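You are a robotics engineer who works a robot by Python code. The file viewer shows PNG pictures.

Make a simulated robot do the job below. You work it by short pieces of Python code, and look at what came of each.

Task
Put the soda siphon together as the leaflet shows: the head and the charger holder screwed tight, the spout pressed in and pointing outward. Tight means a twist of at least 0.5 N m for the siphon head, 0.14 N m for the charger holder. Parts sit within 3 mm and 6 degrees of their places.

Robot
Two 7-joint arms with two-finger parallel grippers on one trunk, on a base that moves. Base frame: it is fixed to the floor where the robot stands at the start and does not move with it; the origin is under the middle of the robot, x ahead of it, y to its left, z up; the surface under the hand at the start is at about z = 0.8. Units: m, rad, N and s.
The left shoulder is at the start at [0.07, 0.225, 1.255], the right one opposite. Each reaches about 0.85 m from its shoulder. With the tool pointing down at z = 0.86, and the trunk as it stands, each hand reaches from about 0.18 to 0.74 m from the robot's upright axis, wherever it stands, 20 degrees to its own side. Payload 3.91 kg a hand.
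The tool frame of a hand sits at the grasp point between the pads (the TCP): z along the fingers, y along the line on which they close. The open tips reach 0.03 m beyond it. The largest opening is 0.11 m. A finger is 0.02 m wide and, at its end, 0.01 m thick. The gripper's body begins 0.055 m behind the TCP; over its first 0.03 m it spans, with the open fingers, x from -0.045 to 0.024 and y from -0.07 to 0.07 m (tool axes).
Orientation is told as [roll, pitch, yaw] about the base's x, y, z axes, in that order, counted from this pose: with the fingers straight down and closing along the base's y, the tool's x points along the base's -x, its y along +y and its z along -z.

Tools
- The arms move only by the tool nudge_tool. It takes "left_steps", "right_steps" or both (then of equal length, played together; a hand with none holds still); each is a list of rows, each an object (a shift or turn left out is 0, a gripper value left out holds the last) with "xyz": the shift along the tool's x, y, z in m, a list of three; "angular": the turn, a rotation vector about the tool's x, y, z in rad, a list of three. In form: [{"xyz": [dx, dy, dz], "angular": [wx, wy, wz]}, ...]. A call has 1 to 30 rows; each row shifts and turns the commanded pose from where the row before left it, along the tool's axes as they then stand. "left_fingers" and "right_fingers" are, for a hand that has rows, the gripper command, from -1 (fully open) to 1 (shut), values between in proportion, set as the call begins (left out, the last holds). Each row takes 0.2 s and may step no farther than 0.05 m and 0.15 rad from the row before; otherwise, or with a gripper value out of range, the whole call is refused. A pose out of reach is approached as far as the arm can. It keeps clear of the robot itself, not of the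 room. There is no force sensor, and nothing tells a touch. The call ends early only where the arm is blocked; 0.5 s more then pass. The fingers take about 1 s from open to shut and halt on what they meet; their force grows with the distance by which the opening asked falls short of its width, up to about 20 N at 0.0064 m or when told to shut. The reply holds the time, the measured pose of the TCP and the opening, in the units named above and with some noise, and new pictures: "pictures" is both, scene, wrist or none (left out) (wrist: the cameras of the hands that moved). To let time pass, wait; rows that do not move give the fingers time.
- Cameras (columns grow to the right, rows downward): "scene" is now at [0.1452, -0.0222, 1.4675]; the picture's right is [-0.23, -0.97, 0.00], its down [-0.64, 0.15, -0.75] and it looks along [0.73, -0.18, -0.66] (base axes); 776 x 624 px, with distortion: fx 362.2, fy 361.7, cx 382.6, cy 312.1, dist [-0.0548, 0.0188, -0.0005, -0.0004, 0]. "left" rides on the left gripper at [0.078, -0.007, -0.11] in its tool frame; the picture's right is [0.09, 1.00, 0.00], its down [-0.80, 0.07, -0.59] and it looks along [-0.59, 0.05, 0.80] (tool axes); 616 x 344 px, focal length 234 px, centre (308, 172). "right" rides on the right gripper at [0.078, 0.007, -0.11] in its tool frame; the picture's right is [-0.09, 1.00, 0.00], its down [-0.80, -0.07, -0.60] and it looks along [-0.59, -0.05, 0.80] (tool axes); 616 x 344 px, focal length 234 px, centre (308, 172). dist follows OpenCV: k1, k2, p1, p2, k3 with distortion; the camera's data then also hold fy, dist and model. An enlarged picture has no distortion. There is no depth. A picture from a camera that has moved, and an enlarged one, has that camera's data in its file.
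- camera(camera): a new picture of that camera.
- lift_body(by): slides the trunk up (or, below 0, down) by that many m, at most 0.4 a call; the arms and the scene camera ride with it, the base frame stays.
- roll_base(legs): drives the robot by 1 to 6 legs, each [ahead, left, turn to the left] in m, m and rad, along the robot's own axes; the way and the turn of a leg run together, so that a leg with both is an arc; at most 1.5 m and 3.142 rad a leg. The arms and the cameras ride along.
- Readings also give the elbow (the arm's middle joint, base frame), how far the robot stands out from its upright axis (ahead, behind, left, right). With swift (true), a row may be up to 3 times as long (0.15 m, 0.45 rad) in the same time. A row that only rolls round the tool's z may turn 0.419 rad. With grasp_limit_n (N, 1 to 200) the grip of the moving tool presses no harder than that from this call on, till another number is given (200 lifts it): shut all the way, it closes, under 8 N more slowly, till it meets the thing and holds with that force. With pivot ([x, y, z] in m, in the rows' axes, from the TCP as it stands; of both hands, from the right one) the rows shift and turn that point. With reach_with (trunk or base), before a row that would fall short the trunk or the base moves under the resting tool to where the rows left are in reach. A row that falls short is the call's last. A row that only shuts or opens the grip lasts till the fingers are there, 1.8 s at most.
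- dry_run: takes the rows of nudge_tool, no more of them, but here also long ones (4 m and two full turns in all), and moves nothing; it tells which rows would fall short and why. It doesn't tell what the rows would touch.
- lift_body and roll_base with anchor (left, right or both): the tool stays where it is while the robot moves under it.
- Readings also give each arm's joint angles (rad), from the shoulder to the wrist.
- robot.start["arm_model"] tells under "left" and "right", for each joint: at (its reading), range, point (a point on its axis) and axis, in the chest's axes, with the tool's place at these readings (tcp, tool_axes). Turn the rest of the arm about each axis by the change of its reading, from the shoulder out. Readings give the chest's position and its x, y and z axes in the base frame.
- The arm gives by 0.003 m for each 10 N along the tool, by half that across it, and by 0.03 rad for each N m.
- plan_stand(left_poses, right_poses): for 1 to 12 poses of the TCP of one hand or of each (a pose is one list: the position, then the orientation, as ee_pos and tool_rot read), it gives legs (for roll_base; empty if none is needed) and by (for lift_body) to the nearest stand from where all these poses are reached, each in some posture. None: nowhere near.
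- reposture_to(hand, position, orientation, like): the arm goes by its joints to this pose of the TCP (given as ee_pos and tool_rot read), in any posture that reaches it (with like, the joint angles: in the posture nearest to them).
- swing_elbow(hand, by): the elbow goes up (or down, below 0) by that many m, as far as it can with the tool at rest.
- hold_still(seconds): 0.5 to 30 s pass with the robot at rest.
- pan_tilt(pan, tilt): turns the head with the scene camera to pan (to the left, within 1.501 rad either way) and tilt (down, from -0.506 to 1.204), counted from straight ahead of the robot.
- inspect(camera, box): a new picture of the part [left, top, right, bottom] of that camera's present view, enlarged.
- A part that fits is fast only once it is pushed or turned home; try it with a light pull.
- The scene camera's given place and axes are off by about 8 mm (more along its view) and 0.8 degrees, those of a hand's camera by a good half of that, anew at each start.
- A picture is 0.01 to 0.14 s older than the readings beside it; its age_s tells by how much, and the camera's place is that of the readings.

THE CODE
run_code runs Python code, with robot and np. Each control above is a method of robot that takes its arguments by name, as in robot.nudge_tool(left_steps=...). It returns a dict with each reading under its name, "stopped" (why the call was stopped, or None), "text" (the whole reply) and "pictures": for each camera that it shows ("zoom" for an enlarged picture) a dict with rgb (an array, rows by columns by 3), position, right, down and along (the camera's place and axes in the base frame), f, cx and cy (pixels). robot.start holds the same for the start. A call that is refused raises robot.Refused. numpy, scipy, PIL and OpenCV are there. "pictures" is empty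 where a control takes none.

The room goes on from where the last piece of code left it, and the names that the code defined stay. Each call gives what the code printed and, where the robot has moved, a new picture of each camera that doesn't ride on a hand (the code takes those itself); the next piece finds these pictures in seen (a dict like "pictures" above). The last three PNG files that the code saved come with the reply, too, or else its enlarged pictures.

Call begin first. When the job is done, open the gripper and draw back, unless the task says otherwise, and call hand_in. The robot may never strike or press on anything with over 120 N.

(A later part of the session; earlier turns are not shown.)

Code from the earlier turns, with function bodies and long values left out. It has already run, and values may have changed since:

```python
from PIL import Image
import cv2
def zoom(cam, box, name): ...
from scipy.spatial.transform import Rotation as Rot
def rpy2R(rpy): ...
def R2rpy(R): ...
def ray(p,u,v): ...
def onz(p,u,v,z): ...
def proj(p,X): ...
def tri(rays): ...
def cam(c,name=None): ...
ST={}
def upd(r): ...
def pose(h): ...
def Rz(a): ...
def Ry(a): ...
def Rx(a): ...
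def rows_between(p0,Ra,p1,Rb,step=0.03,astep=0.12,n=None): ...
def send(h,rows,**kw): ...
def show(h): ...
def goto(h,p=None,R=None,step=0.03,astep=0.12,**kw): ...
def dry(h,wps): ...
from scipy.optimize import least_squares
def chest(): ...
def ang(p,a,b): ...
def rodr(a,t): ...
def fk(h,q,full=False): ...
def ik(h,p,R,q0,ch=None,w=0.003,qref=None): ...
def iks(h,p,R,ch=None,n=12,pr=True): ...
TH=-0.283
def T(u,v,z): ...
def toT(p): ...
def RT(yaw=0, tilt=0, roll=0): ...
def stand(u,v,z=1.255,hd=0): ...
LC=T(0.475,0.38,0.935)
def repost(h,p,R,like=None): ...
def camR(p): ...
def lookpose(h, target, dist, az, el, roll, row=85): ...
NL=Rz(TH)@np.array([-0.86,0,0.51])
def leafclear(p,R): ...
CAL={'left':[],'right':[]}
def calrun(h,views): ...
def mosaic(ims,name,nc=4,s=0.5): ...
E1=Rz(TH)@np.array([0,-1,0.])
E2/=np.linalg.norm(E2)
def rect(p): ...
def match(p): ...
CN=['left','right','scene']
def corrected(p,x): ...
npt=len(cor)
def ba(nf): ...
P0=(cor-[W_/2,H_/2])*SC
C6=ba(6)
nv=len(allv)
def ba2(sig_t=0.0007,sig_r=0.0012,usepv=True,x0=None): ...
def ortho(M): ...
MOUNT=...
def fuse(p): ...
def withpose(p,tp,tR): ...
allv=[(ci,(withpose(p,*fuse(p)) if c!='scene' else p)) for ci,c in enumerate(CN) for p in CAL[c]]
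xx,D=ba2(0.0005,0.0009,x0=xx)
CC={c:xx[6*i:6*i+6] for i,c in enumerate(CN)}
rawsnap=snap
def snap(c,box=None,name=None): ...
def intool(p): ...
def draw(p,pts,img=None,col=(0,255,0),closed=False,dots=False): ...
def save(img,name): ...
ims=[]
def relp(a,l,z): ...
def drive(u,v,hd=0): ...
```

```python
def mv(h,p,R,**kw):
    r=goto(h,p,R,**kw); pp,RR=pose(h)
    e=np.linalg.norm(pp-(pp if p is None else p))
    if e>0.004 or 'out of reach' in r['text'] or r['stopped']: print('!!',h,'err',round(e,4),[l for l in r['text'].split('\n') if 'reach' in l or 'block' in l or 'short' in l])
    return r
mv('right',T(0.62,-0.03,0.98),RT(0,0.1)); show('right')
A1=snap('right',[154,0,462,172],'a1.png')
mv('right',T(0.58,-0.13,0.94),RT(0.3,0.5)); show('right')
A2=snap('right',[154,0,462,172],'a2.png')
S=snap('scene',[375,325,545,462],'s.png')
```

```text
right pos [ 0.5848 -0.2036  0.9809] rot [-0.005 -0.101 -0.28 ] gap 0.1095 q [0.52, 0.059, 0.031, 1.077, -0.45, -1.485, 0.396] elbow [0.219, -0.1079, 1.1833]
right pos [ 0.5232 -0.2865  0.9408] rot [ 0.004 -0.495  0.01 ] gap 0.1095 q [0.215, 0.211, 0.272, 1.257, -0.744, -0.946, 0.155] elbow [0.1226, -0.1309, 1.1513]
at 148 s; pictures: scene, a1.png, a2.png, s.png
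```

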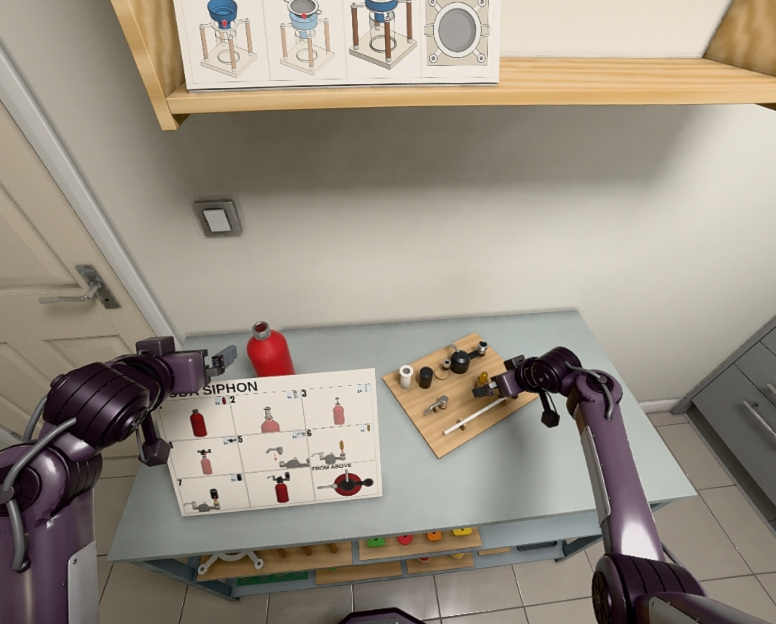

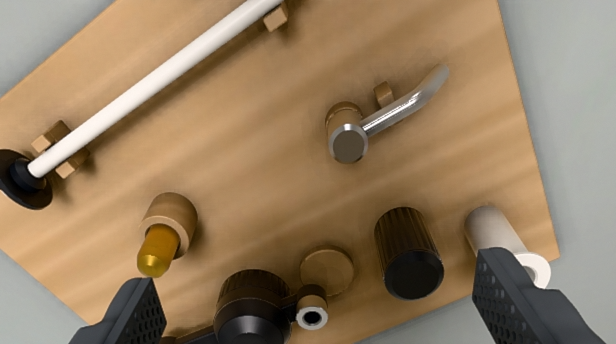

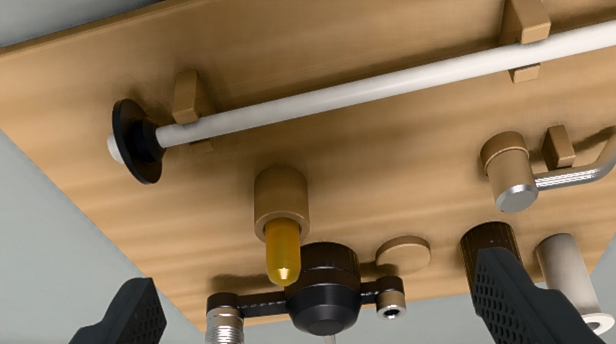

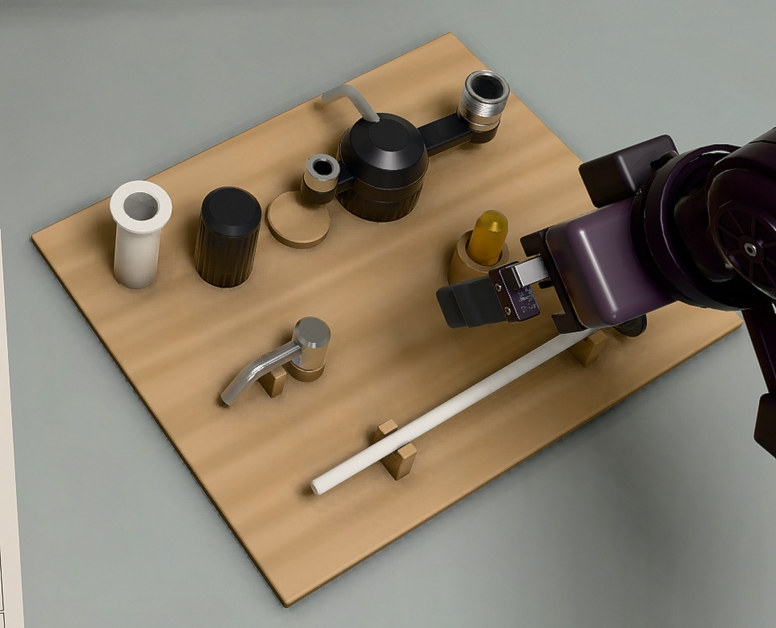

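```python
def TT(*obs):
    X,e=tri([ray(p,u,v) for p,u,v in obs]); return toT(X),np.round(e*1000,1)
print('spout top',TT((A1,349,145),(A2,517,199),(S,312,331)))
print('holder top',TT((A1,414,276),(S,230,208)))
print('socket',TT((A1,312,318),(A2,391,312),(S,322,165)))
print('charger top',TT((A1,151,267),(A2,283,279),(S,492,219)))
print('tray corner',TT((A1,559,258),(S,32,237)))
print('mtube top',TT((A2,596,324),(S,141,206)))
mv('right',T(0.62,-0.03,1.0),RT(0,0.1))
mv('right',T(0.69,0.02,0.96),RT(0.3,0.15)); show('right')
A3=snap('right',[154,20,462,192],'a3.png')
mv('right',T(0.69,-0.09,0.96),RT(0.3,0.3)); show('right')
A4=snap('right',[154,20,462,192],'a4.png')
```

```text
spout top (array([ 0.6135, -0.0126,  0.8425]), array([0.7, 0.3, 0.5]))
holder top (array([0.6844, 0.0218, 0.862 ]), array([1., 1.]))
socket (array([ 0.7177, -0.0403,  0.8514]), array([0.6, 0.2, 0.8]))
charger top (array([ 0.6596, -0.1236,  0.8689]), array([0.9, 0.8, 0.6]))
tray corner (array([0.715 , 0.1326, 0.8071]), array([1.1, 1.1]))
mtube top (array([0.6778, 0.0759, 0.8768]), array([3.2, 3.2]))
right pos [ 0.6691 -0.1724  0.9569] rot [-0.004 -0.146  0.014] gap 0.1095 q [0.916, 0.017, -0.161, 0.386, -0.377, -1.117, 0.155] elbow [0.2998, -0.1165, 1.267]
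right pos [ 0.6356 -0.2798  0.9609] rot [ 0.006 -0.298  0.02 ] gap 0.1095 q [0.77, 0.215, -0.017, 0.597, -0.574, -1.018, 0.129] elbow [0.258, -0.1683, 1.2382]
at 152 s; pictures: scene, a3.png, a4.png
```

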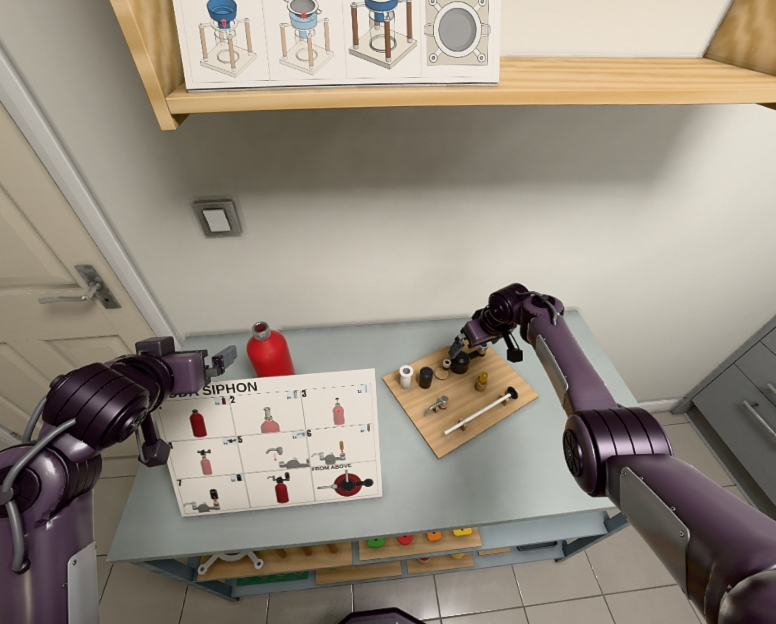

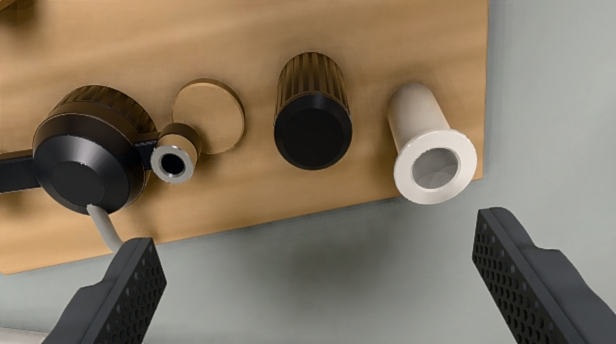

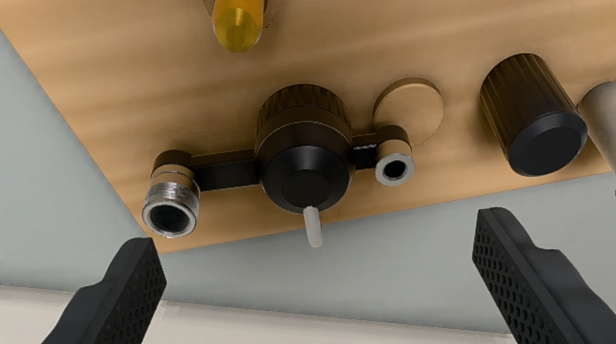

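```python
from scipy.ndimage import map_coordinates, gaussian_filter
def basis(n):
    n=np.array(n,float); n/=np.linalg.norm(n); a=np.cross(n,[0,1,0]) if abs(n[1])<0.9 else np.cross(n,[1,0,0]); a/=np.linalg.norm(a); return a,np.cross(n,a),n
def circ(c,r,n=(0,0,1),N=72):
    a,b,n=basis(n); t=np.linspace(0,2*np.pi,N,endpoint=False); return np.array(c)+r*(np.cos(t)[:,None]*a+np.sin(t)[:,None]*b)
def edges(p,uv,nr,k,sg=0.8):
    if '_g' not in p or p['_g'][0] is not p['rgb']: p['_g']=(p['rgb'],gaussian_filter(np.sqrt(p['rgb'].astype(float)+8)*16,(sg,sg,0)))
    G=p['_g'][1]; s=np.arange(-k-1,k+1.01,0.25); P=uv[:,None,:]+s[None,:,None]*nr[:,None,:]
    I=np.stack([map_coordinates(G[...,c],[P[...,1],P[...,0]],order=1,mode='nearest') for c in range(3)],-1)
    g=np.linalg.norm(I[:,8:]-I[:,:-8],axis=-1); ss=s[4:-4]; j=(g*(1-0.3*(ss/k)**2)).argmax(1)
    H,W=G.shape[:2]; ok=(uv[:,0]>k)&(uv[:,0]<W-k)&(uv[:,1]>k)&(uv[:,1]<H-k)&(j>0)&(j<len(ss)-1)&(g.max(1)>6)
    return uv+ss[j][:,None]*nr, ok
def cuv(p,c,r,n):
    uv=proj(p,circ(c,r,n)); t=np.roll(uv,-1,0)-np.roll(uv,1,0); t/=np.linalg.norm(t,axis=1)[:,None]; return uv,np.c_[t[:,1],-t[:,0]]
def fitcirc(ps,c,rs,n=(0,0,1),fix='',ks=(6,4,2.5),dz=None,pr=True):
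    # concentric circles radii rs (axial offsets dz); fix may hold z (axial place), r; 't' frees the tilt
    rs=np.atleast_1d(np.array(rs,float)); dz=np.zeros(len(rs)) if dz is None else np.array(dz); a,b,n0=basis(n); c0=np.array(c,float)
    x=np.r_[0,0,0,0,0,rs]; free=np.array([1,1,'z' not in fix,'t' in fix,'t' in fix]+['r' not in fix]*len(rs),bool)
    def un(x):
        nn=n0+x[3]*a+x[4]*b; nn/=np.linalg.norm(nn); return c0+x[0]*a+x[1]*b+x[2]*n0,nn
    for k in ks:
        cc,nn=un(x); obs=[]
        for p in ps:
            for i in range(len(rs)):
                uv,nr=cuv(p,cc+dz[i]*nn,x[5+i],nn); e,ok=edges(p,uv,nr,k); obs.append((p,i,e,nr,ok))
        def f(y):
            z=x.copy(); z[free]=y; cc,nn=un(z)
            return np.concatenate([((proj(p,circ(cc+dz[i]*nn,z[5+i],nn))-e)*nr).sum(1)[ok] for p,i,e,nr,ok in obs])
        s=least_squares(f,x[free],loss='cauchy',f_scale=k/5,x_scale=0.001); x[free]=s.x
    cc,nn=un(x)
    if pr: print('  fit c',toT(cc),'r',x[5:],'n',toT(nn),'med',round(float(np.median(np.abs(s.fun))),2),len(s.fun))
    return cc,x[5:],nn
def crop(p,img,c,w=0.035,size=300):
    uv=proj(p,c); h=w*p['f']/((np.array(c)-p['position'])@p['along']); M=np.array([[size/2/h,0,size/2-uv[0]*size/2/h],[0,size/2/h,size/2-uv[1]*size/2/h]])
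    q=dict(p); q['rgb']=cv2.warpAffine(img,M,(size,size),flags=cv2.INTER_CUBIC); s=size/2/h
    q['f']=p['f']*s; q['cx']=p['cx']*s+M[0,2]; q['cy']=p['cy']*s+M[1,2]; return q
def gam(im,g=0.6): return (255*(im/255.)**g).astype(np.uint8)
def over(ps,c,circs,w=0.035,size=300,n=(0,0,1),g=0.7):
    out=[]
    for p in ps:
        q=crop(p,gam(p['rgb'],g),c,w,size); im=q['rgb'].copy()
        for r,dz in circs:
            for a in proj(q,circ(np.array(c)+dz*np.array(n),r,n,48)): cv2.circle(im,tuple(int(x) for x in np.round(a*16)),12,(0,255,0),-1,cv2.LINE_AA,4)
        out.append(im)
    return out
X,_=TT((A3,435,167),(S,141,206)); print(X)
MT,r1,_=fitcirc([A3,S],T(*X),[0.018,0.0098])
X,_=TT((A3,172,164),(A4,395,170),(A1,312,318)); print(X)
SK,r2,_=fitcirc([A1,A3,A4,S],T(*X),[0.009,0.0045])
X,_=TT((A4,169,218),(S,486,87)); print(X)
CK,r3,_=fitcirc([A4,S],T(*X),[0.0125,0.009])
X,_=TT((A3,313,132),(A4,547,145),(A1,414,276)); print(X)
HO,r4,_=fitcirc([A1,A3,A4,S],T(*X),[0.017])
ims=over([A3,S],MT,[(r,0) for r in r1])+over([A4,S],CK,[(r,0) for r in r3])+over([A1,A3,A4,S],SK,[(r,0) for r in r2])+over([A1,A3,A4,S],HO,[(r,0) for r in r4])
mosaic(ims,'m.png',4,1)
```

```text
[0.682  0.0741 0.8752]
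  fit c [0.6828 0.0744 0.8745] r [0.0177 0.0097] n [0. 0. 1.] med 0.26 288
[ 0.714  -0.0399  0.8556]
  fit c [ 0.7144 -0.04    0.8546] r [0.0099 0.0052] n [0. 0. 1.] med 0.38 571
[ 0.7534 -0.1472  0.87  ]
  fit c [ 0.7525 -0.1472  0.8714] r [0.0094 0.0094] n [0. 0. 1.] med 0.24 288
[0.6825 0.0211 0.863 ]
  fit c [0.6834 0.0212 0.8624] r [0.017] n [0. 0. 1.] med 0.49 288
at 152 s; pictures: m.png
```

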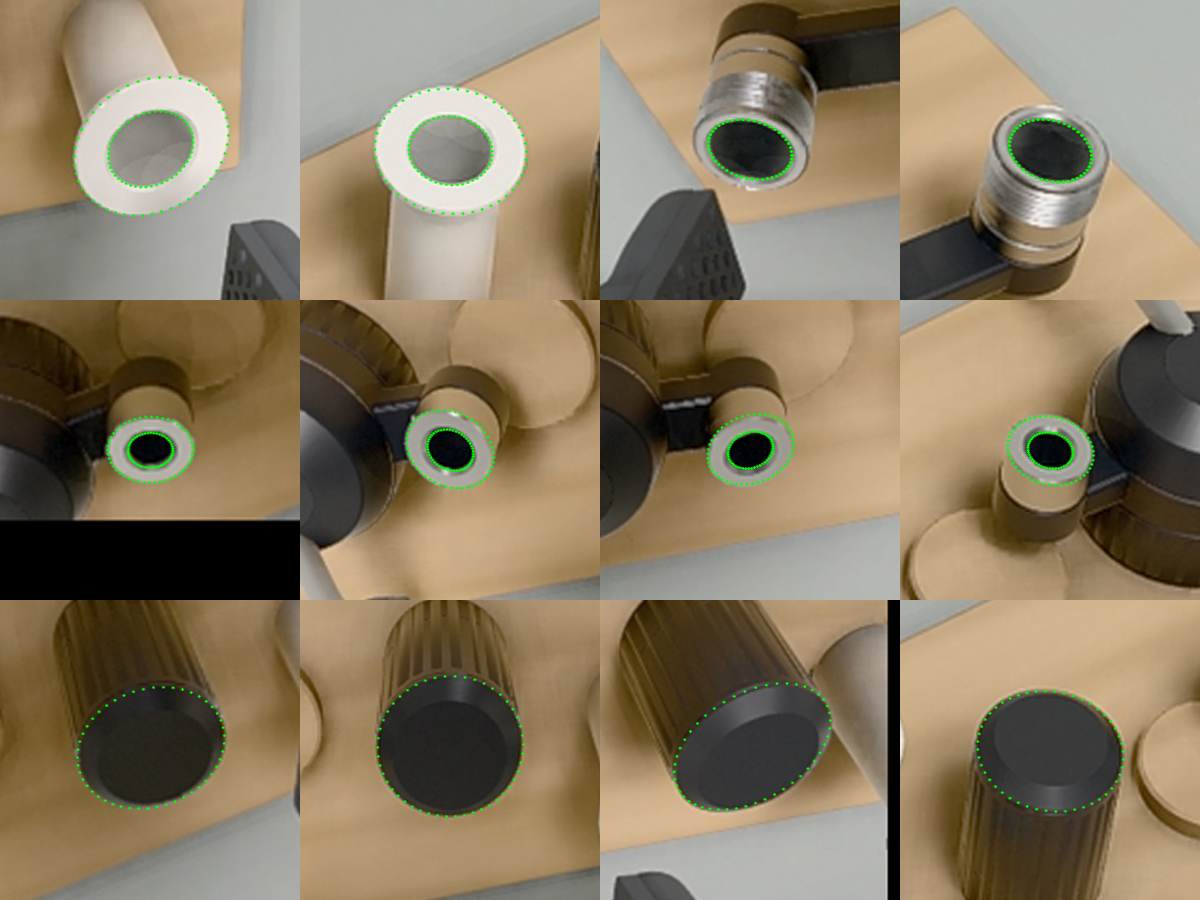

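```python
X,e=TT((A3,483,178),(S,32,237),(A1,559,258)); print('tray corner',X,e)
X,e=TT((A4,160,253),(S,451,33),(A3,6,274)); print('tray corner',X,e)
X,e=TT((A4,306,188),(S,382,137),(A3,75,184)); print('dome top',X,e)
X,e=TT((A4,315,243),(S,327,98)); print('lever end',X,e)
d=(CK-SK); d[2]=0; print(np.linalg.norm(d)); d/=np.linalg.norm(d); HD=d
HC=SK+0.042*d; HC[2]=0.807; print(toT(HC))
c=HC+[0,0,0.035]
ims=over([A3,A4,A2,S],c,[(0.024,-0.035),(0.026,-0.012),(0.026,0.012),(0.0125,0.027)],w=0.05,size=400,g=0.5)
ims+=over([A3,S],MT-[0,0,0.03],[(0.0122,0.807-0.8445),(0.0177,0.03)],w=0.05,size=400)
mosaic(ims,'m.png',3,1)
```

```text
tray corner [0.7147 0.1326 0.8076] [0.3 1.2 1.1]
tray corner [ 0.851  -0.1642  0.8077] [0.4 0.9 0.7]
dome top [ 0.7302 -0.0815  0.8598] [0.3 2.7 2.4]
lever end [ 0.7851 -0.0617  0.8371] [4.4 4.4]
0.11374428511149219
[ 0.7285 -0.0796  0.807 ]
at 152 s; pictures: m.png
```

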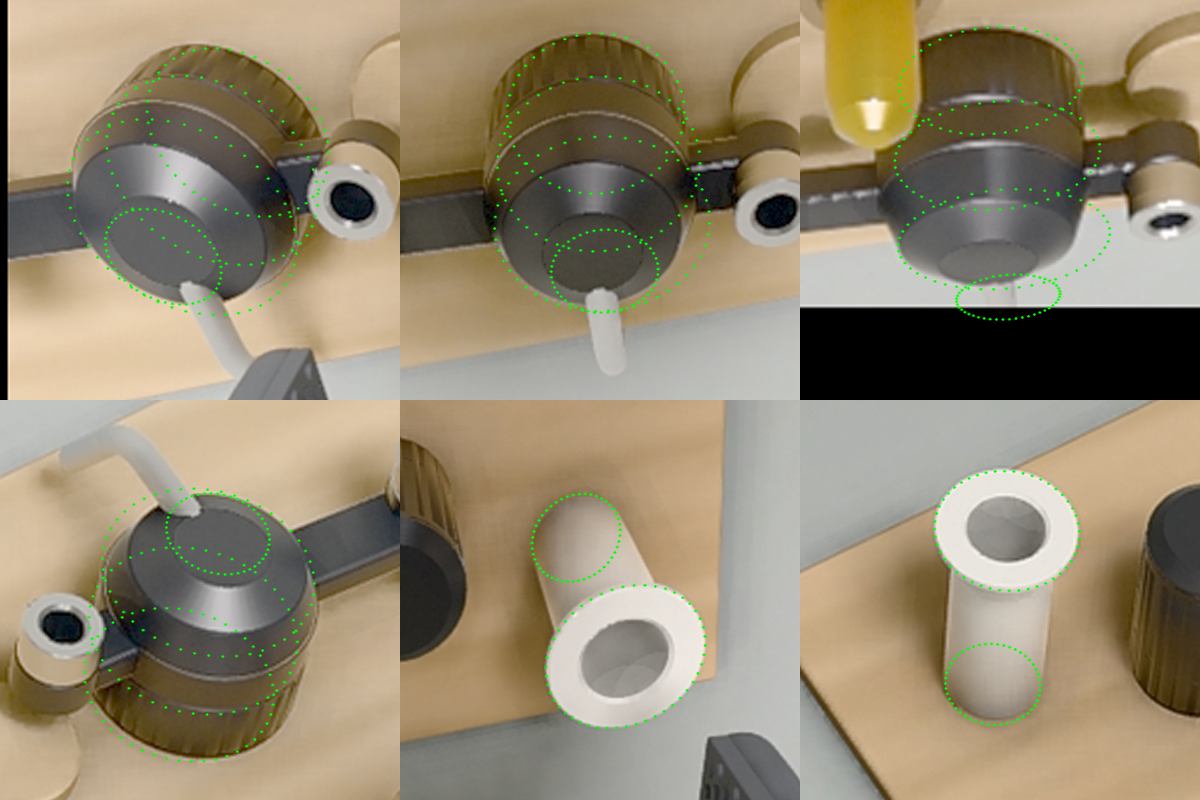

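```python
mv('right',T(0.6,-0.08,1.05),RT(0,0.4)); mv('right',T(0.52,-0.1,1.2),RT(0,0.9))
mv('left',T(0.62,0.41,1.27),RT(0.0,0.8)); show('left')
B1=snap('left',[205,0,411,115],'a1.png')
for z,tilt,yaw in[(1.034,0.2,0.6),(1.034,0.25,0.8),(1.14,0.25,0.8)]:
    for zz in [1.3,1.35,1.43]:
        print(z,tilt,yaw,zz,ik('left',T(0.715,0.407,z),RT(yaw,tilt),ST['left_joint angles'],stand(0.005,0.2,zz)))
```

```text
left pos [0.7096 0.219  1.272 ] rot [ 0.004 -0.802 -0.288] gap 0.11 q [0.454, -0.038, 0.12, 1.918, -0.731, -1.562, 0.6] elbow [0.3319, 0.3342, 1.1729]
1.034 0.2 0.6 1.3 (array([ 1.0125,  0.0213, -0.0894,  0.7934, -0.3948, -1.6524,  1.0272]), np.float64(4.61983132888713e-05), array([0.4426, 0.3191, 1.1592]))
1.034 0.2 0.6 1.35 (array([ 0.9754,  0.0326, -0.1409,  0.7219, -0.3435, -1.5347,  1.007 ]), np.float64(4.190273090044286e-05), array([0.4379, 0.3229, 1.1994]))
1.034 0.2 0.6 1.43 (array([ 0.9825,  0.0115, -0.2045,  0.4842, -0.1722, -1.3042,  0.8876]), np.float64(0.00014033386966753138), array([0.4368, 0.3153, 1.281 ]))
1.034 0.25 0.8 1.3 (array([ 1.0012,  0.0297, -0.1816,  0.8175, -0.2841, -1.6575,  1.168 ]), np.float64(4.651831203955606e-05), array([0.4411, 0.3202, 1.156 ]))
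1.034 0.25 0.8 1.35 (array([ 0.9662,  0.0355, -0.2244,  0.742 , -0.2453, -1.5425,  1.1611]), np.float64(4.253613087340656e-05), array([0.4362, 0.3226, 1.1967]))
1.034 0.25 0.8 1.43 (array([ 0.9789,  0.0063, -0.2808,  0.4914, -0.1174, -1.3095,  1.0862]), np.float64(0.00013817412678261405), array([0.4352, 0.3126, 1.2798]))
1.14 0.25 0.8 1.3 (array([ 1.1381,  0.0059, -0.1427,  0.8705, -0.2098, -1.8507,  1.0623]), np.float64(0.00012085808961036873), array([0.4559, 0.3093, 1.1935]))
1.14 0.25 0.8 1.35 (array([ 1.0628,  0.0161, -0.1506,  0.8635, -0.2623, -1.7688,  1.1238]), np.float64(7.941662031052894e-05), array([0.4483, 0.3145, 1.2226]))
1.14 0.25 0.8 1.43 (array([ 0.9817,  0.0339, -0.2015,  0.7861, -0.2712, -1.6041,  1.1695]), np.float64(4.076270280011462e-05), array([0.4385, 0.3219, 1.2809]))
at 157 s; pictures: scene, a1.png
```

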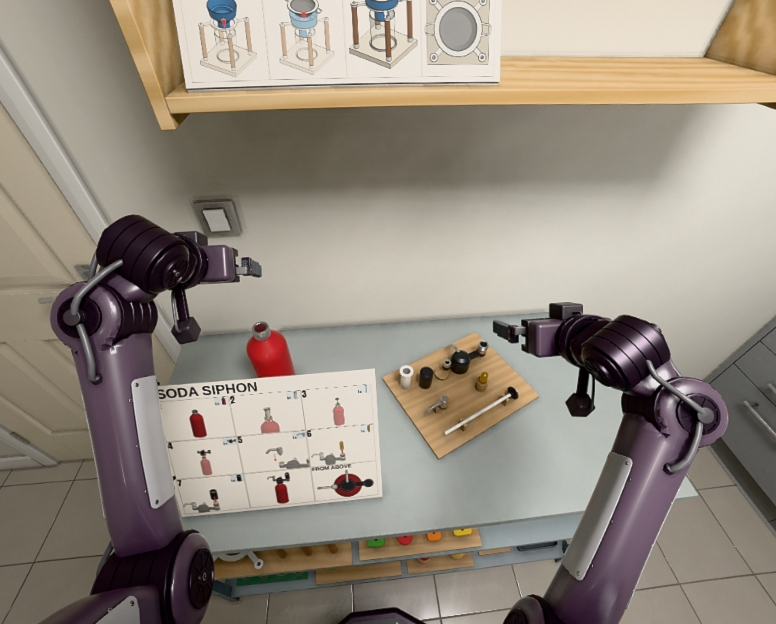

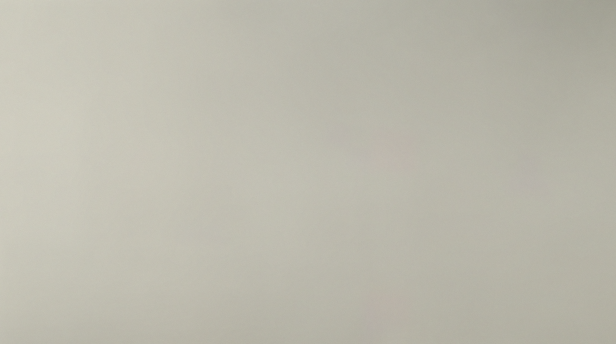

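```python
def zat(c,X,z=4,name=None):
    s=snap(c); H,W=s['rgb'].shape[:2]; uv=proj(s,X); w,h=W/z/2,H/z/2
    cx=np.clip(uv[0],w,W-w); cy=np.clip(uv[1],h,H-h)
    return snap(c,np.round([cx-w,cy-h,cx+w,cy+h]),name)
RB=RT(0.7,0.25)
mv('left',T(0.705,0.40,1.15),RB); show('left')
upd(robot.lift_body(by=-0.0)) if False else None
BN=T(0.715,0.407,1.03)
B1=zat('left',BN,3,'a1.png'); B2=zat('scene',BN,6,'a2.png'); snap('left',None,'left.png');
```

```text
left pos [0.7909 0.1869 1.1482] rot [ 0.001 -0.248  0.42 ] gap 0.11 q [0.89, 0.03, -0.169, 0.965, -0.26, -1.674, 1.054] elbow [0.4294, 0.3203, 1.2577]
at 159 s; pictures: scene, a1.png, a2.png, left.png
```

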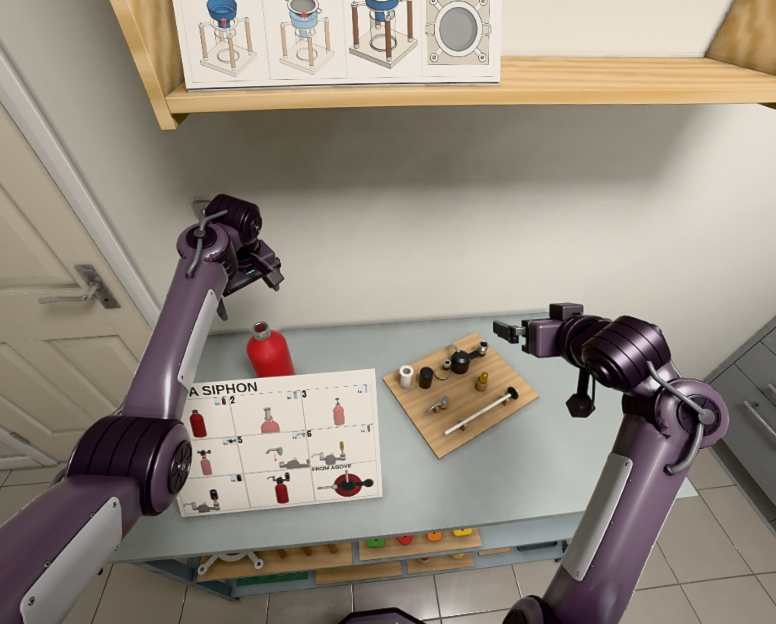

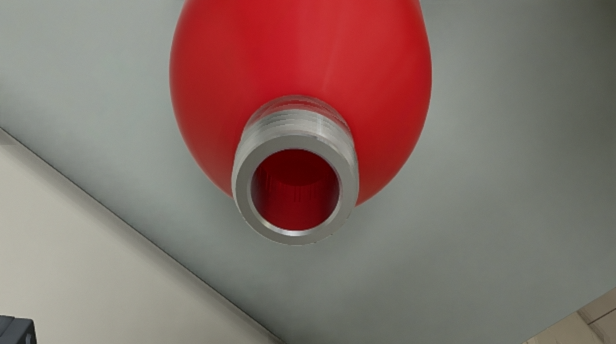

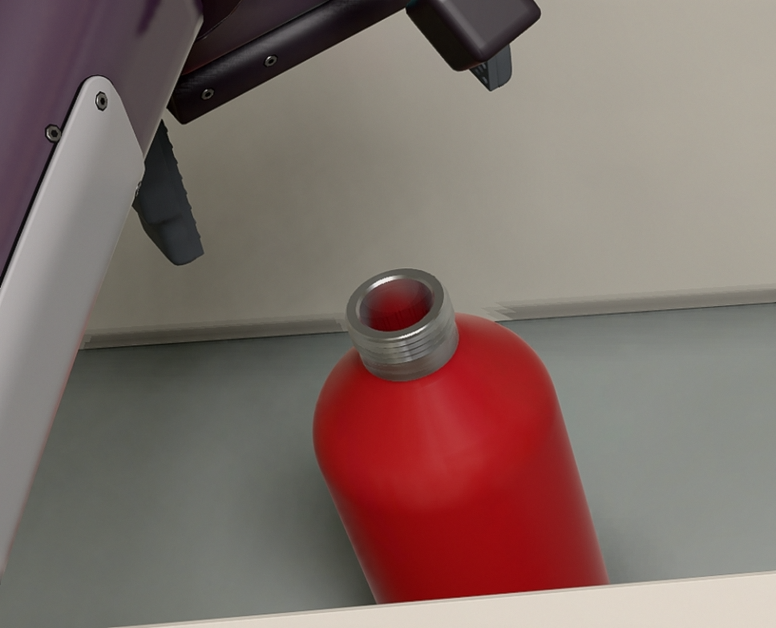

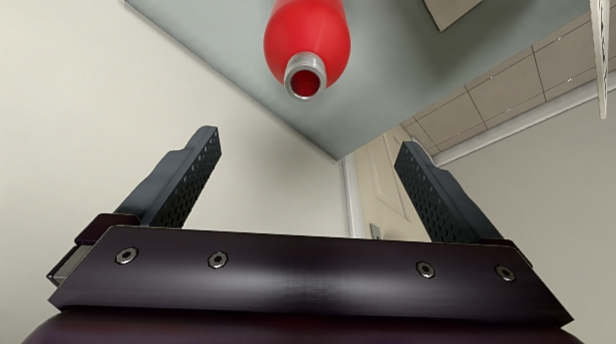

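```python
X,e=TT((B1,295,190),(B2,396,302)); print(X,e)
BN,rb,_=fitcirc([B1,B2],T(*X),[0.0185,0.0145],ks=(5,3,2))
ims=over([B1,B2],BN,[(r,0) for r in rb]+[(0.018,-0.028)],w=0.04,size=500)+over([B1,B2],BN,[(0.047,-0.075),(0.047,-0.15),(0.047,-0.2)],w=0.1,size=500)
mosaic(ims,'m.png',2,1)
S=snap('scene'); print('leaflet top', toT(tri([ray(S,375,369),ray(corrected(CAL['scene'][1]['full'],CC['scene']),397,317)])[0]))
```

```text
[0.7227 0.4084 1.0284] [0.1 0.1]
  fit c [0.7245 0.4099 1.0254] r [0.0183 0.0135] n [0. 0. 1.] med 0.33 266
leaflet top [0.5607 0.1626 1.063 ]
at 159 s; pictures: m.png
```

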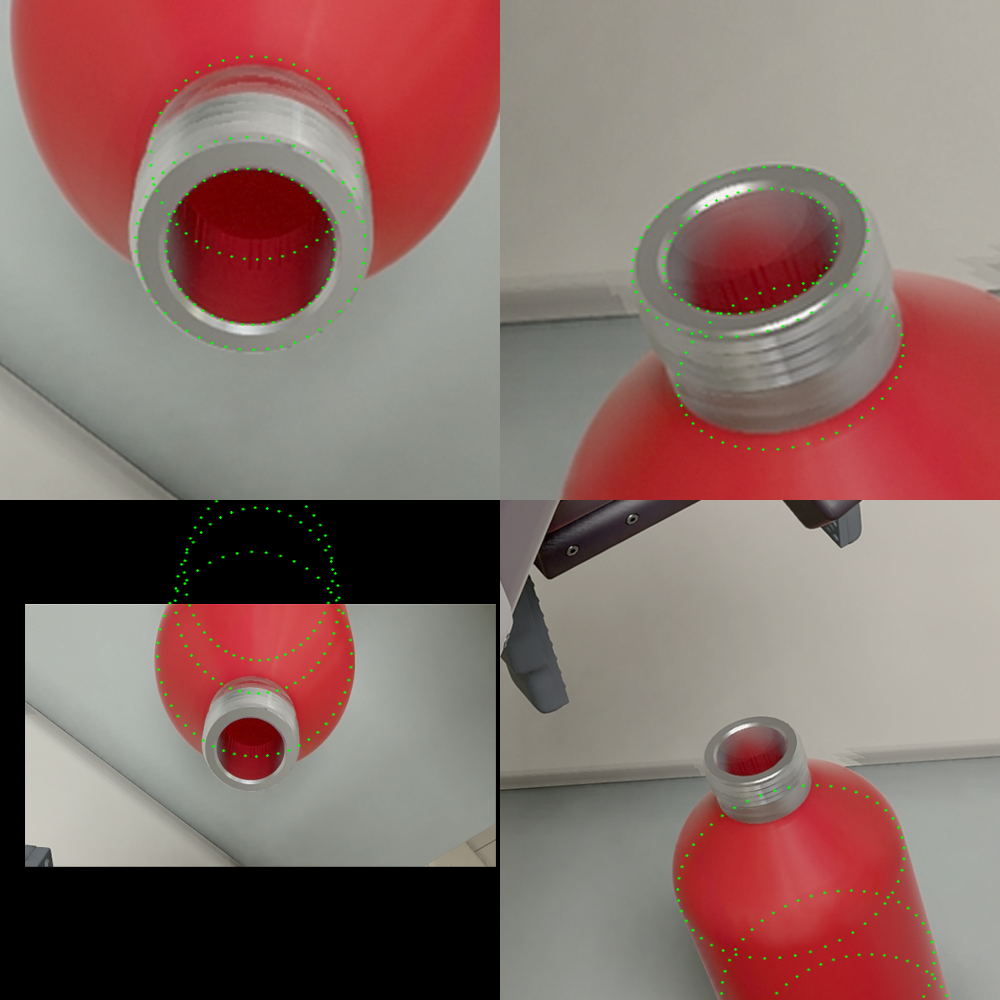

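```python
def fg(w): return float(np.clip(1-2*w/0.11,-1,1))
def grip(h,w,wait=0.6,**kw):
    r=send(h,[{}],**{h+'_fingers':fg(w)},**kw); upd(robot.hold_still(seconds=max(0.5,wait))); print('gap',ST[h+'_finger_gap']); return ST[h+'_finger_gap']
BOT0=T(0.7235,0.409,1.026)
G=BOT0+[0,0,-0.007]-RB@[0,0,0.018]
mv('left',G+[0,0,0.115],RB,left_fingers=fg(0.07))
upd(robot.lift_body(by=-0.06)); show('left')
mv('left',G+[0,0,0.02],RB,step=0.015)
B3=zat('left',BOT0,2.5); print(toT(onz(B3,*proj(B3,BOT0),1.026)))
c,rb,_=fitcirc([B1,B2,B3],BOT0,[0.0183,0.0137],ks=(6,3,2))
save(draw(B3,circ(c,0.0183),closed=True),'a1.png'); zat('scene',BOT0,4,'a2.png');
```

```text
left pos [0.8039 0.1906 1.0907] rot [-0.004 -0.25   0.413] gap 0.0699 q [0.942, 0.037, -0.162, 0.887, -0.293, -1.637, 1.065] elbow [0.4331, 0.3216, 1.2117]
[0.7235 0.409  1.026 ]
  fit c [0.7246 0.4098 1.0252] r [0.0187 0.0135] n [0. 0. 1.] med 0.38 397
at 163 s; pictures: scene, a1.png, a2.png
```

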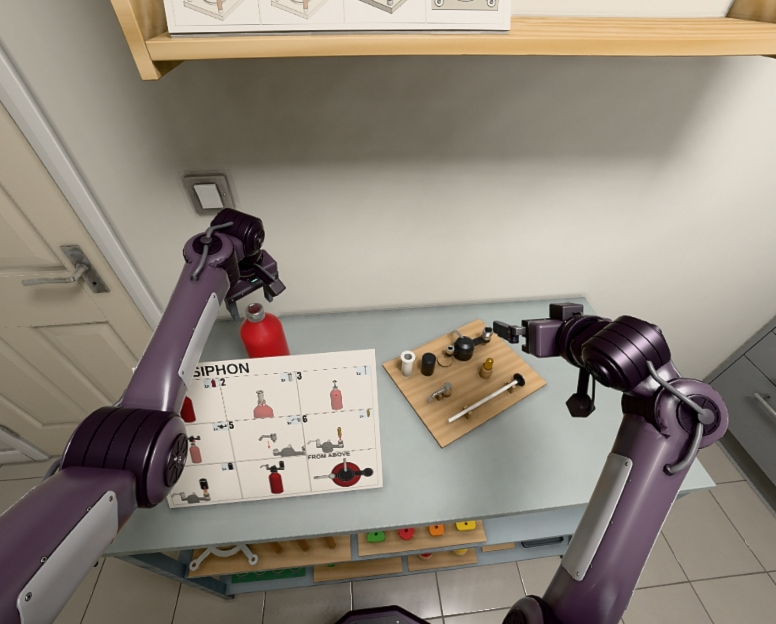

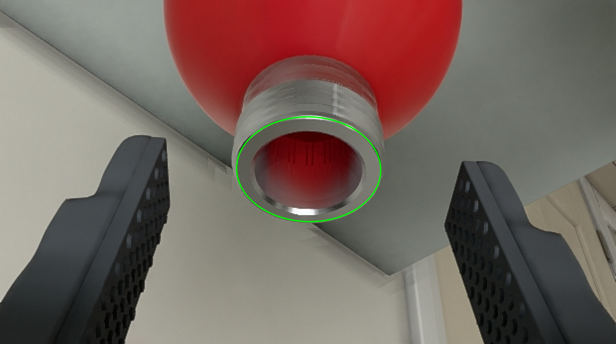

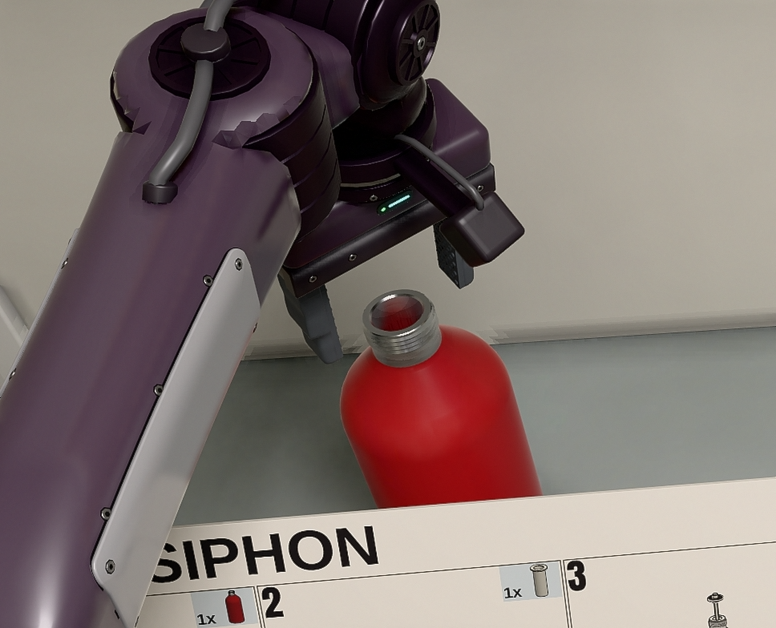

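```python
BOT0=c.copy()
G=BOT0+[0,0,-0.007]-RB@[0,0,0.018]
mv('left',G,RB,step=0.01); show('left'); print(pose('left')[0]-G)
grip('left',0.045)
grip('left',0,wait=1.0,grasp_limit_n=200)
B4=zat('left',BOT0,2.5); c1,_,_=fitcirc([B4],BOT0,[0.0187,0.0135],fix='r')
NK0=B4['tcp'][1].T@(c1-B4['tcp'][0]); print('neck in tool',NK0); ZG=B4['tcp'][0][2]; print(ZG)
mv('left',G+[0,0,0.015],RB,step=0.005); upd(robot.hold_still(seconds=1.5)); show('left')
B5=zat('left',BOT0+[0,0,0.015],2.5); c1,_,_=fitcirc([B5],BOT0+[0,0,0.015],[0.0187,0.0135],fix='r')
print('neck in tool',B5['tcp'][1].T@(c1-B5['tcp'][0]),B5['tcp'][0][2])
mosaic([B4['rgb'],B5['rgb']],'m.png',2,1)
```

```text
left pos [0.8057 0.1886 1.0341] rot [ 0.    -0.249  0.421] gap 0.0699 q [0.93, 0.044, -0.22, 0.754, -0.25, -1.489, 1.068] elbow [0.4351, 0.3263, 1.2113]
[-0.0004 -0.0008 -0.0015]
gap 0.0449
gap 0.0366
  fit c [0.7238 0.4097 1.0254] r [0.0187 0.0135] n [0. 0. 1.] med 0.5 128
neck in tool [-0.0016  0.0001  0.0103]
1.0349668029201629
left pos [0.8068 0.1899 1.0509] rot [ 0.002 -0.246  0.419] gap 0.0366 q [0.937, 0.04, -0.204, 0.785, -0.255, -1.532, 1.061] elbow [0.4328, 0.3253, 1.2158]
  fit c [0.7241 0.4103 1.0417] r [0.0187 0.0135] n [0. 0. 1.] med 0.52 136
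neck in tool [-0.0008  0.0001  0.0095] 1.0507656900823799
at 171 s; pictures: scene, m.png
```

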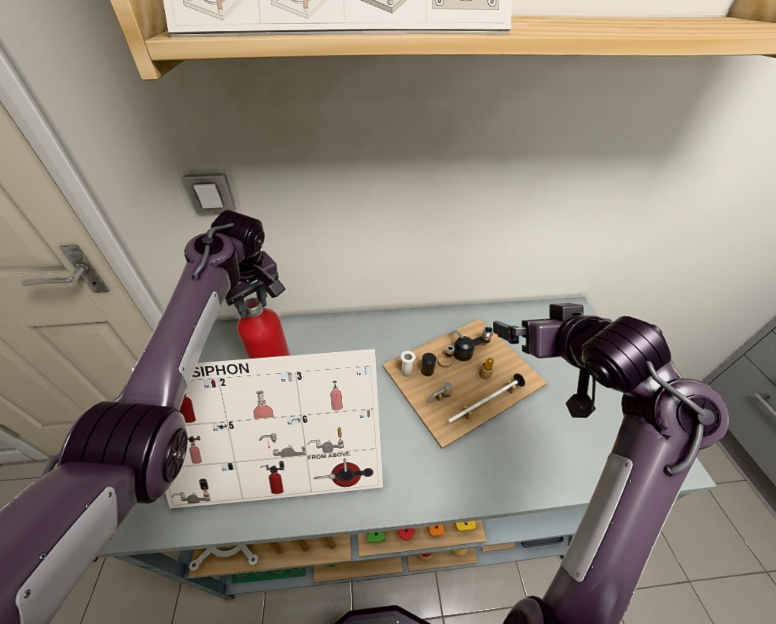

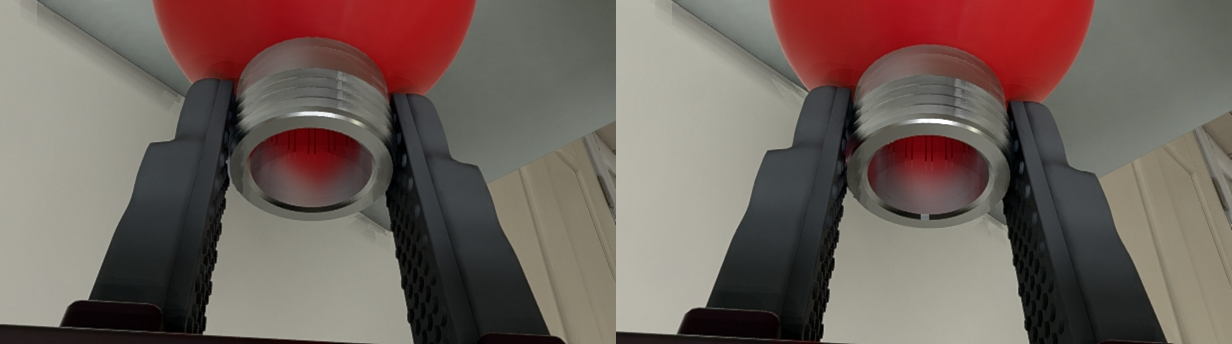

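```python
S=snap('scene'); print('counter foot',toT(onz(S,700,395,0)),toT(onz(S,774,460,0)))
mv('left',G+[0,0,0.08],RB,step=0.012)
upd(robot.lift_body(by=0.065)); show('left')
def necktool():
    tp,tR=pose('left'); c=tp+tR@NK0
    B=zat('left',c,2.5); c1,_,_=fitcirc([B],c,[0.0187,0.0135],fix='r',pr=False); print('neck in tool',B['tcp'][1].T@(c1-B['tcp'][0]),ST['left_finger_gap']); return B
B=necktool()
W=T(0.46,-0.33,0)
for z in [1.17,1.035]:
    print(ik('left',W+[0,0,z],RT(-0.4,0.25),ST['left_joint angles'],stand(-0.1,-0.3,1.44)))
```

```text
counter foot [ 0.9486 -1.5358  0.    ] [ 0.6028 -1.6329  0.    ]
left pos [0.8063 0.1884 1.1268] rot [ 0.003 -0.25   0.413] gap 0.0366 q [0.983, 0.028, -0.154, 0.89, -0.284, -1.686, 1.051] elbow [0.4429, 0.3194, 1.2354]
neck in tool [-0.0014  0.0002  0.0102] 0.0366
(array([ 0.5423, -0.2341, -0.4555,  1.4736,  0.0934, -1.8137,  0.0245]), np.float64(0.00012964956249925962), array([ 0.0833, -0.1834,  1.202 ]))
(array([ 0.5782, -0.108 , -0.4483,  1.1405, -0.9195, -1.3893,  0.9839]), np.float64(5.3062083526133765e-05), array([ 0.1058, -0.1512,  1.2018]))
at 174 s; pictures: scene, 273_zoom.png
```

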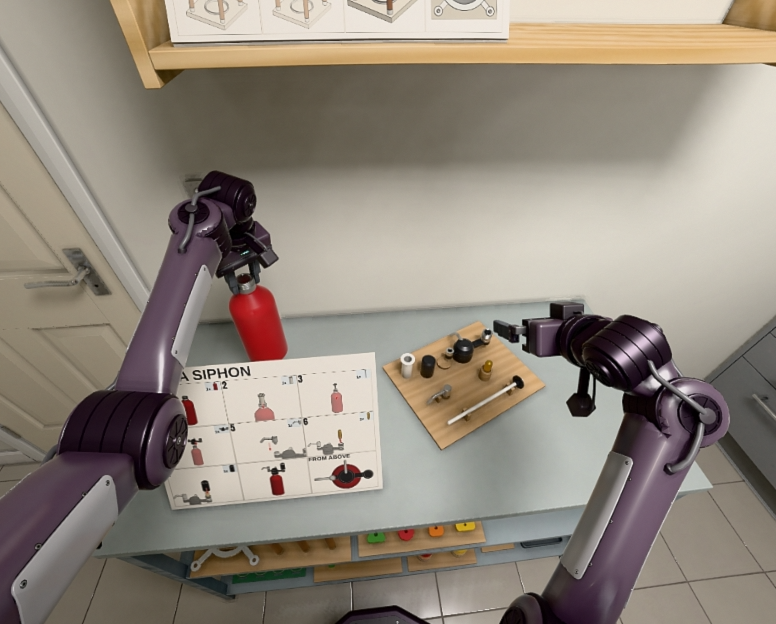

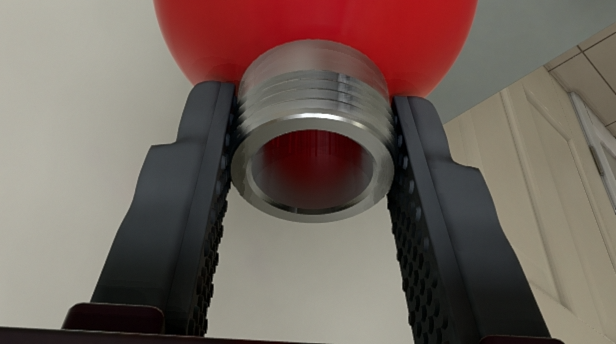

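```python
print(ST)
```

```text
{'stopped': "the arm was blocked (arm near the robot's body); the commanded pose is now the measured one", 'time_s': 173.5, 'left_ee_pos': [0.8063, 0.1884, 1.1268], 'left_tool_rot': [0.003, -0.25, 0.413], 'left_finger_gap': 0.0366, 'left_joint angles': [0.983, 0.028, -0.154, 0.89, -0.284, -1.686, 1.051], 'left_elbow': [0.4429, 0.3194, 1.2354], 'right_ee_pos': [0.4736, -0.2423, 1.1535], 'right_tool_rot': [-0.002, -0.897, -0.283], 'right_finger_gap': 0.1095, 'right_joint angles': [0.124, -0.197, 0.592, 2.206, -1.159, -1.267, 0.583], 'right_elbow': [0.1268, -0.0159, 1.0911], 'trunk travel left (down, up)': [-0.88, 0.06], 'robot x, y, heading': [0.0598, 0.1895, -0.282], 'stands out': [0.762, 0.265, 0.285, 0.395], 'chest position': [0.0671, 0.1871, 1.3832], 'chest axes': [[0.9609, -0.2767, -0.0059], [0.2767, 0.961, 0.0], [0.0057, -0.0016, 1.0]], 'head pan, tilt': [-0.098, 0.799], 'arm_model': {'left': {'at': [2.40437, 0.41836, -2.0094, 1.66923, -1.46136, 0.73548, 2.6913], 'range': [[-1.15192, 2.96706], [-0.40143, 2.56563], [-2.56563, 2.56563], [0.03491, 2.51327], [-1.46608, 1.46608], [-2.00713, 2.00713], [-3.00197, 3.00197]], 'point': [[0.0654, 0.1554, 0.0004], [0.0654, 0.2254, 0.0004], [0.1205, 0.262, 0.0614], [0.2602, 0.3309, 0.2037], [0.4156, 0.0913, 0.1951], [0.4612, 0.1132, 0.1397], [0.4615, 0.1131, 0.0847]], 'axis': [[0.0, -1.0, 0.0004], [-0.7428, 0.0002, 0.6695], [-0.6117, -0.4066, -0.6786], [0.557, 0.3878, -0.7344], [-0.664, -0.3233, -0.6743], [-0.4351, 0.9004, -0.0032], [-0.0054, 0.001, 1.0]], 'slides': [False, False, False, False, False, False, False], 'tcp': [0.4623, 0.113, -0.0503], 'tool_axes': [[-1.0, 0.0002, -0.0054], [0.0002, 1.0, -0.001], [0.0054, -0.001, -1.0]]}, 'right': {'at': [-0.33022, 2.55324, 0.82013, 2.01219, -1.2624,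 0.89361, 2.74453], 'range': [[-1.15192, 2.96706], [-0.40143, 2.56563], [-2.56563, 2.56563], [0.03491, 2.51327], [-1.46608, 1.46608], [-2.00713, 2.00713], [-3.00197, 3.00197]], 'point': [[0.0654, -0.1546, 0.0005], [0.0654, -0.2246, 0.0005], [0.0894, -0.2745, 0.0714], [0.161, -0.3788, 0.2403], [0.34, -0.1593, 0.2026], [0.3942, -0.182, 0.1559], [0.3945, -0.182, 0.1009]], 'axis': [[0.0, -1.0, 0.0004], [-0.9472, 0.0001, 0.3208], [0.2668, -0.5547, 0.7881], [-0.5712, 0.5676, 0.5929], [0.5729, -0.2416, 0.7832], [0.3867, 0.9222, 0.0015], [0.0063, -0.001, -1.0]], 'slides': [False, False, False, False, False, False, False], 'tcp': [0.3954, -0.1822, -0.0341], 'tool_axes': [[-1.0, 0.0, -0.0063], [0.0, 1.0, -0.001], [0.0063, -0.001, -1.0]]}}, 'left hand out of reach, approached as far as the arm can': 'row 7 (row 7: joint 3, 5 at its end (1 is at the shoulder); short by 0.024 m and 0.0 rad)', "left joints allow a turn about the tool's z of": [5.061, -3.316], "right joints allow a turn about the tool's z of": [0.0, -4.887]}
at 174 s; pictures: none, as the robot has not moved
```

```python
def upd(r):
    for k,v in r.items():
        if k not in('pictures','text','arm_model'): ST[k]=v
    if r.get('stopped'): print('STOPPED:',r['stopped'])
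    return r
mv('right',T(0.52,-0.04,1.17),RT(0,0.9)); show('right')
upd(robot.swing_elbow(hand='right',by=0.03)); show('right')
upd(robot.lift_body(by=0.05)); show('left'); print(ST['chest position'])
```

```text
right pos [ 0.4859 -0.1844  1.1685] rot [-0.002 -0.896 -0.282] gap 0.1095 q [-0.002, -0.003, 0.25, 2.293, -0.857, -1.321, 0.684] elbow [0.0821, -0.0513, 1.0852]
right pos [ 0.4861 -0.1843  1.1687] rot [ 0.    -0.897 -0.285] gap 0.1095 q [0.094, 0.398, 0.138, 2.258, -1.25, -1.182, 1.426] elbow [0.0747, -0.1734, 1.1117]
left pos [0.8068 0.1897 1.1771] rot [ 0.003 -0.25   0.413] gap 0.0366 q [0.981, 0.03, -0.154, 0.89, -0.288, -1.686, 1.052] elbow [0.4428, 0.3172, 1.282]
[0.0666, 0.1863, 1.4349]
at 177 s; pictures: scene
```

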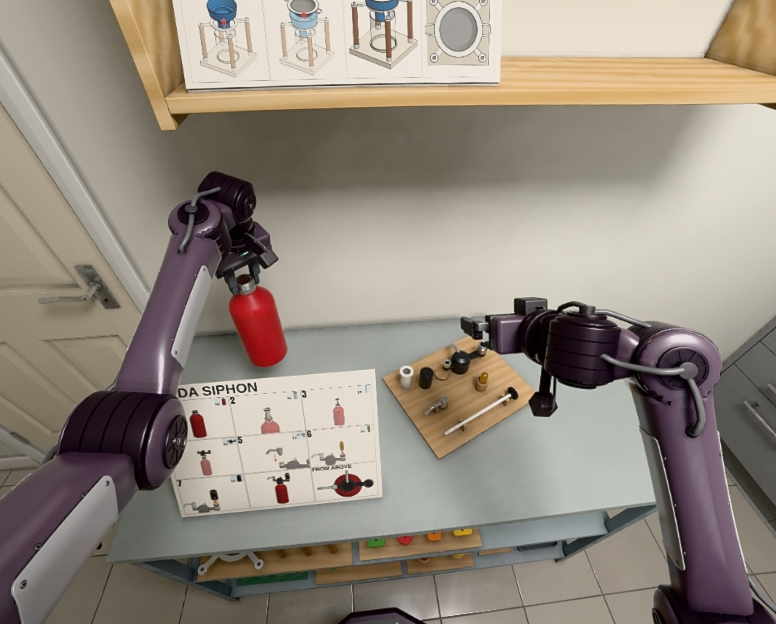

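```python
p,R=pose('left'); mv('left',p-[0,0,0.018],RB,step=0.01)
drive(0.0,-0.1); B=necktool(); show('left'); print(toT(pose('left')[0]))
drive(-0.1,-0.3); B=necktool(); print(toT(pose('left')[0]))
```

```text
drive None [ 0.0018 -0.0964] 0.007
neck in tool [-0.0007  0.0001  0.0095] 0.0364
left pos [ 0.7207 -0.0915  1.1593] rot [ 0.005 -0.252  0.417] gap 0.0364 q [0.963, 0.033, -0.168, 0.874, -0.279, -1.649, 1.054] elbow [0.35, 0.0436, 1.2781]
[0.7176 0.1134 1.1593]
drive None [-0.0976 -0.295 ] 0.004
neck in tool [-0.0039  0.0004  0.0129] 0.0364
[ 0.6171 -0.0903  1.16  ]
at 183 s; pictures: scene, 282_zoom.png, 285_zoom.png
```

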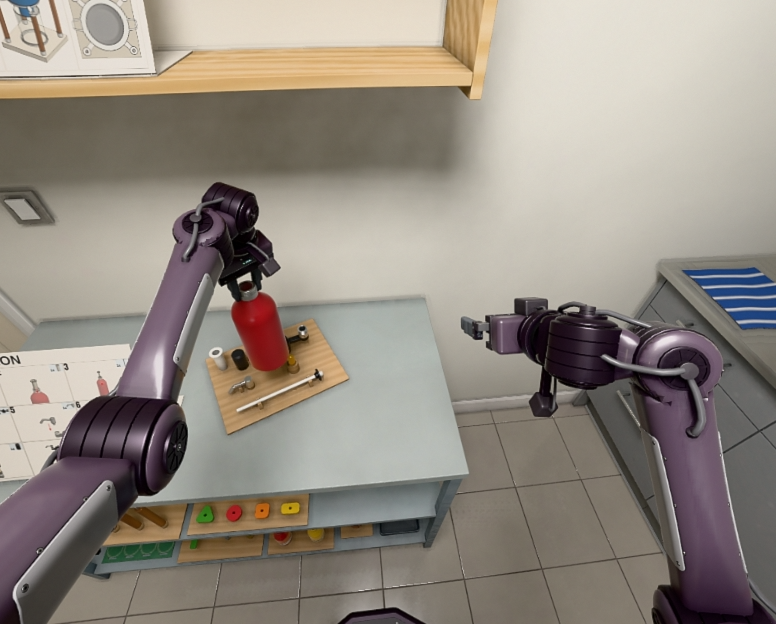

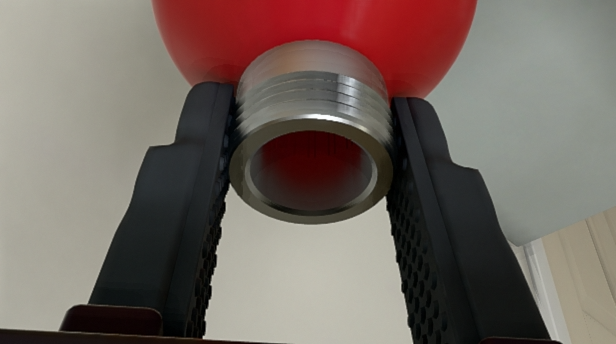

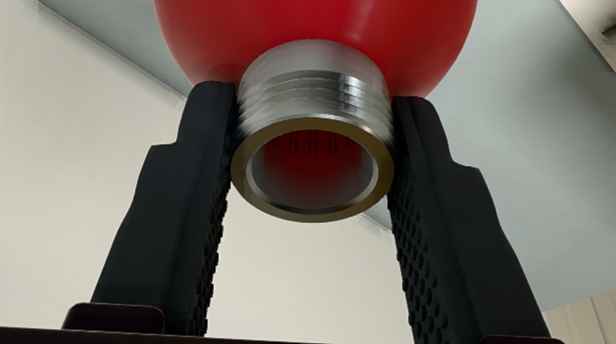

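```python
W=T(0.46,-0.31,0)
RB2=RT(-0.2,0.25); off=RB2@NK0
tgt=W-off; tgt[2]=1.15
mv('left',tgt,RB2,step=0.015,astep=0.06); show('left')
tgt[2]=1.045; mv('left',tgt,RB2,step=0.012); show('left')
zat('scene',W+[0,0,0.9],3,'a1.png')
tgt[2]=1.0338; mv('left',tgt,RB2,step=0.003); upd(robot.hold_still(seconds=0.7)); show('left'); B=necktool()
zat('scene',W+[0,0,0.9],3,'a2.png');
```

```text
!! left err 0.0381 ["left hand out of reach, approached as far as the arm can: row 17 (row 17: the arm would meet the robot's body; short by 0.008 m and 0.017 rad)"]
left pos [ 0.381  -0.4004  1.1515] rot [ 0.001 -0.249 -0.36 ] gap 0.0364 q [0.518, -0.162, -0.387, 1.524, -0.105, -1.826, 0.435] elbow [0.0917, -0.1619, 1.1875]
left pos [ 0.3498 -0.424   1.0441] rot [ 0.002 -0.253 -0.485] gap 0.0364 q [0.387, -0.124, -0.489, 1.41, -0.124, -1.564, 0.422] elbow [0.0618, -0.1399, 1.1626]
left pos [ 0.3537 -0.4243  1.0353] rot [-0.001 -0.25  -0.485] gap 0.0364 q [0.391, -0.126, -0.483, 1.381, -0.124, -1.539, 0.419] elbow [0.0614, -0.1425, 1.1643]
neck in tool [-0.0017  0.0001  0.0107] 0.0364
at 192 s; pictures: scene, a1.png, a2.png
```

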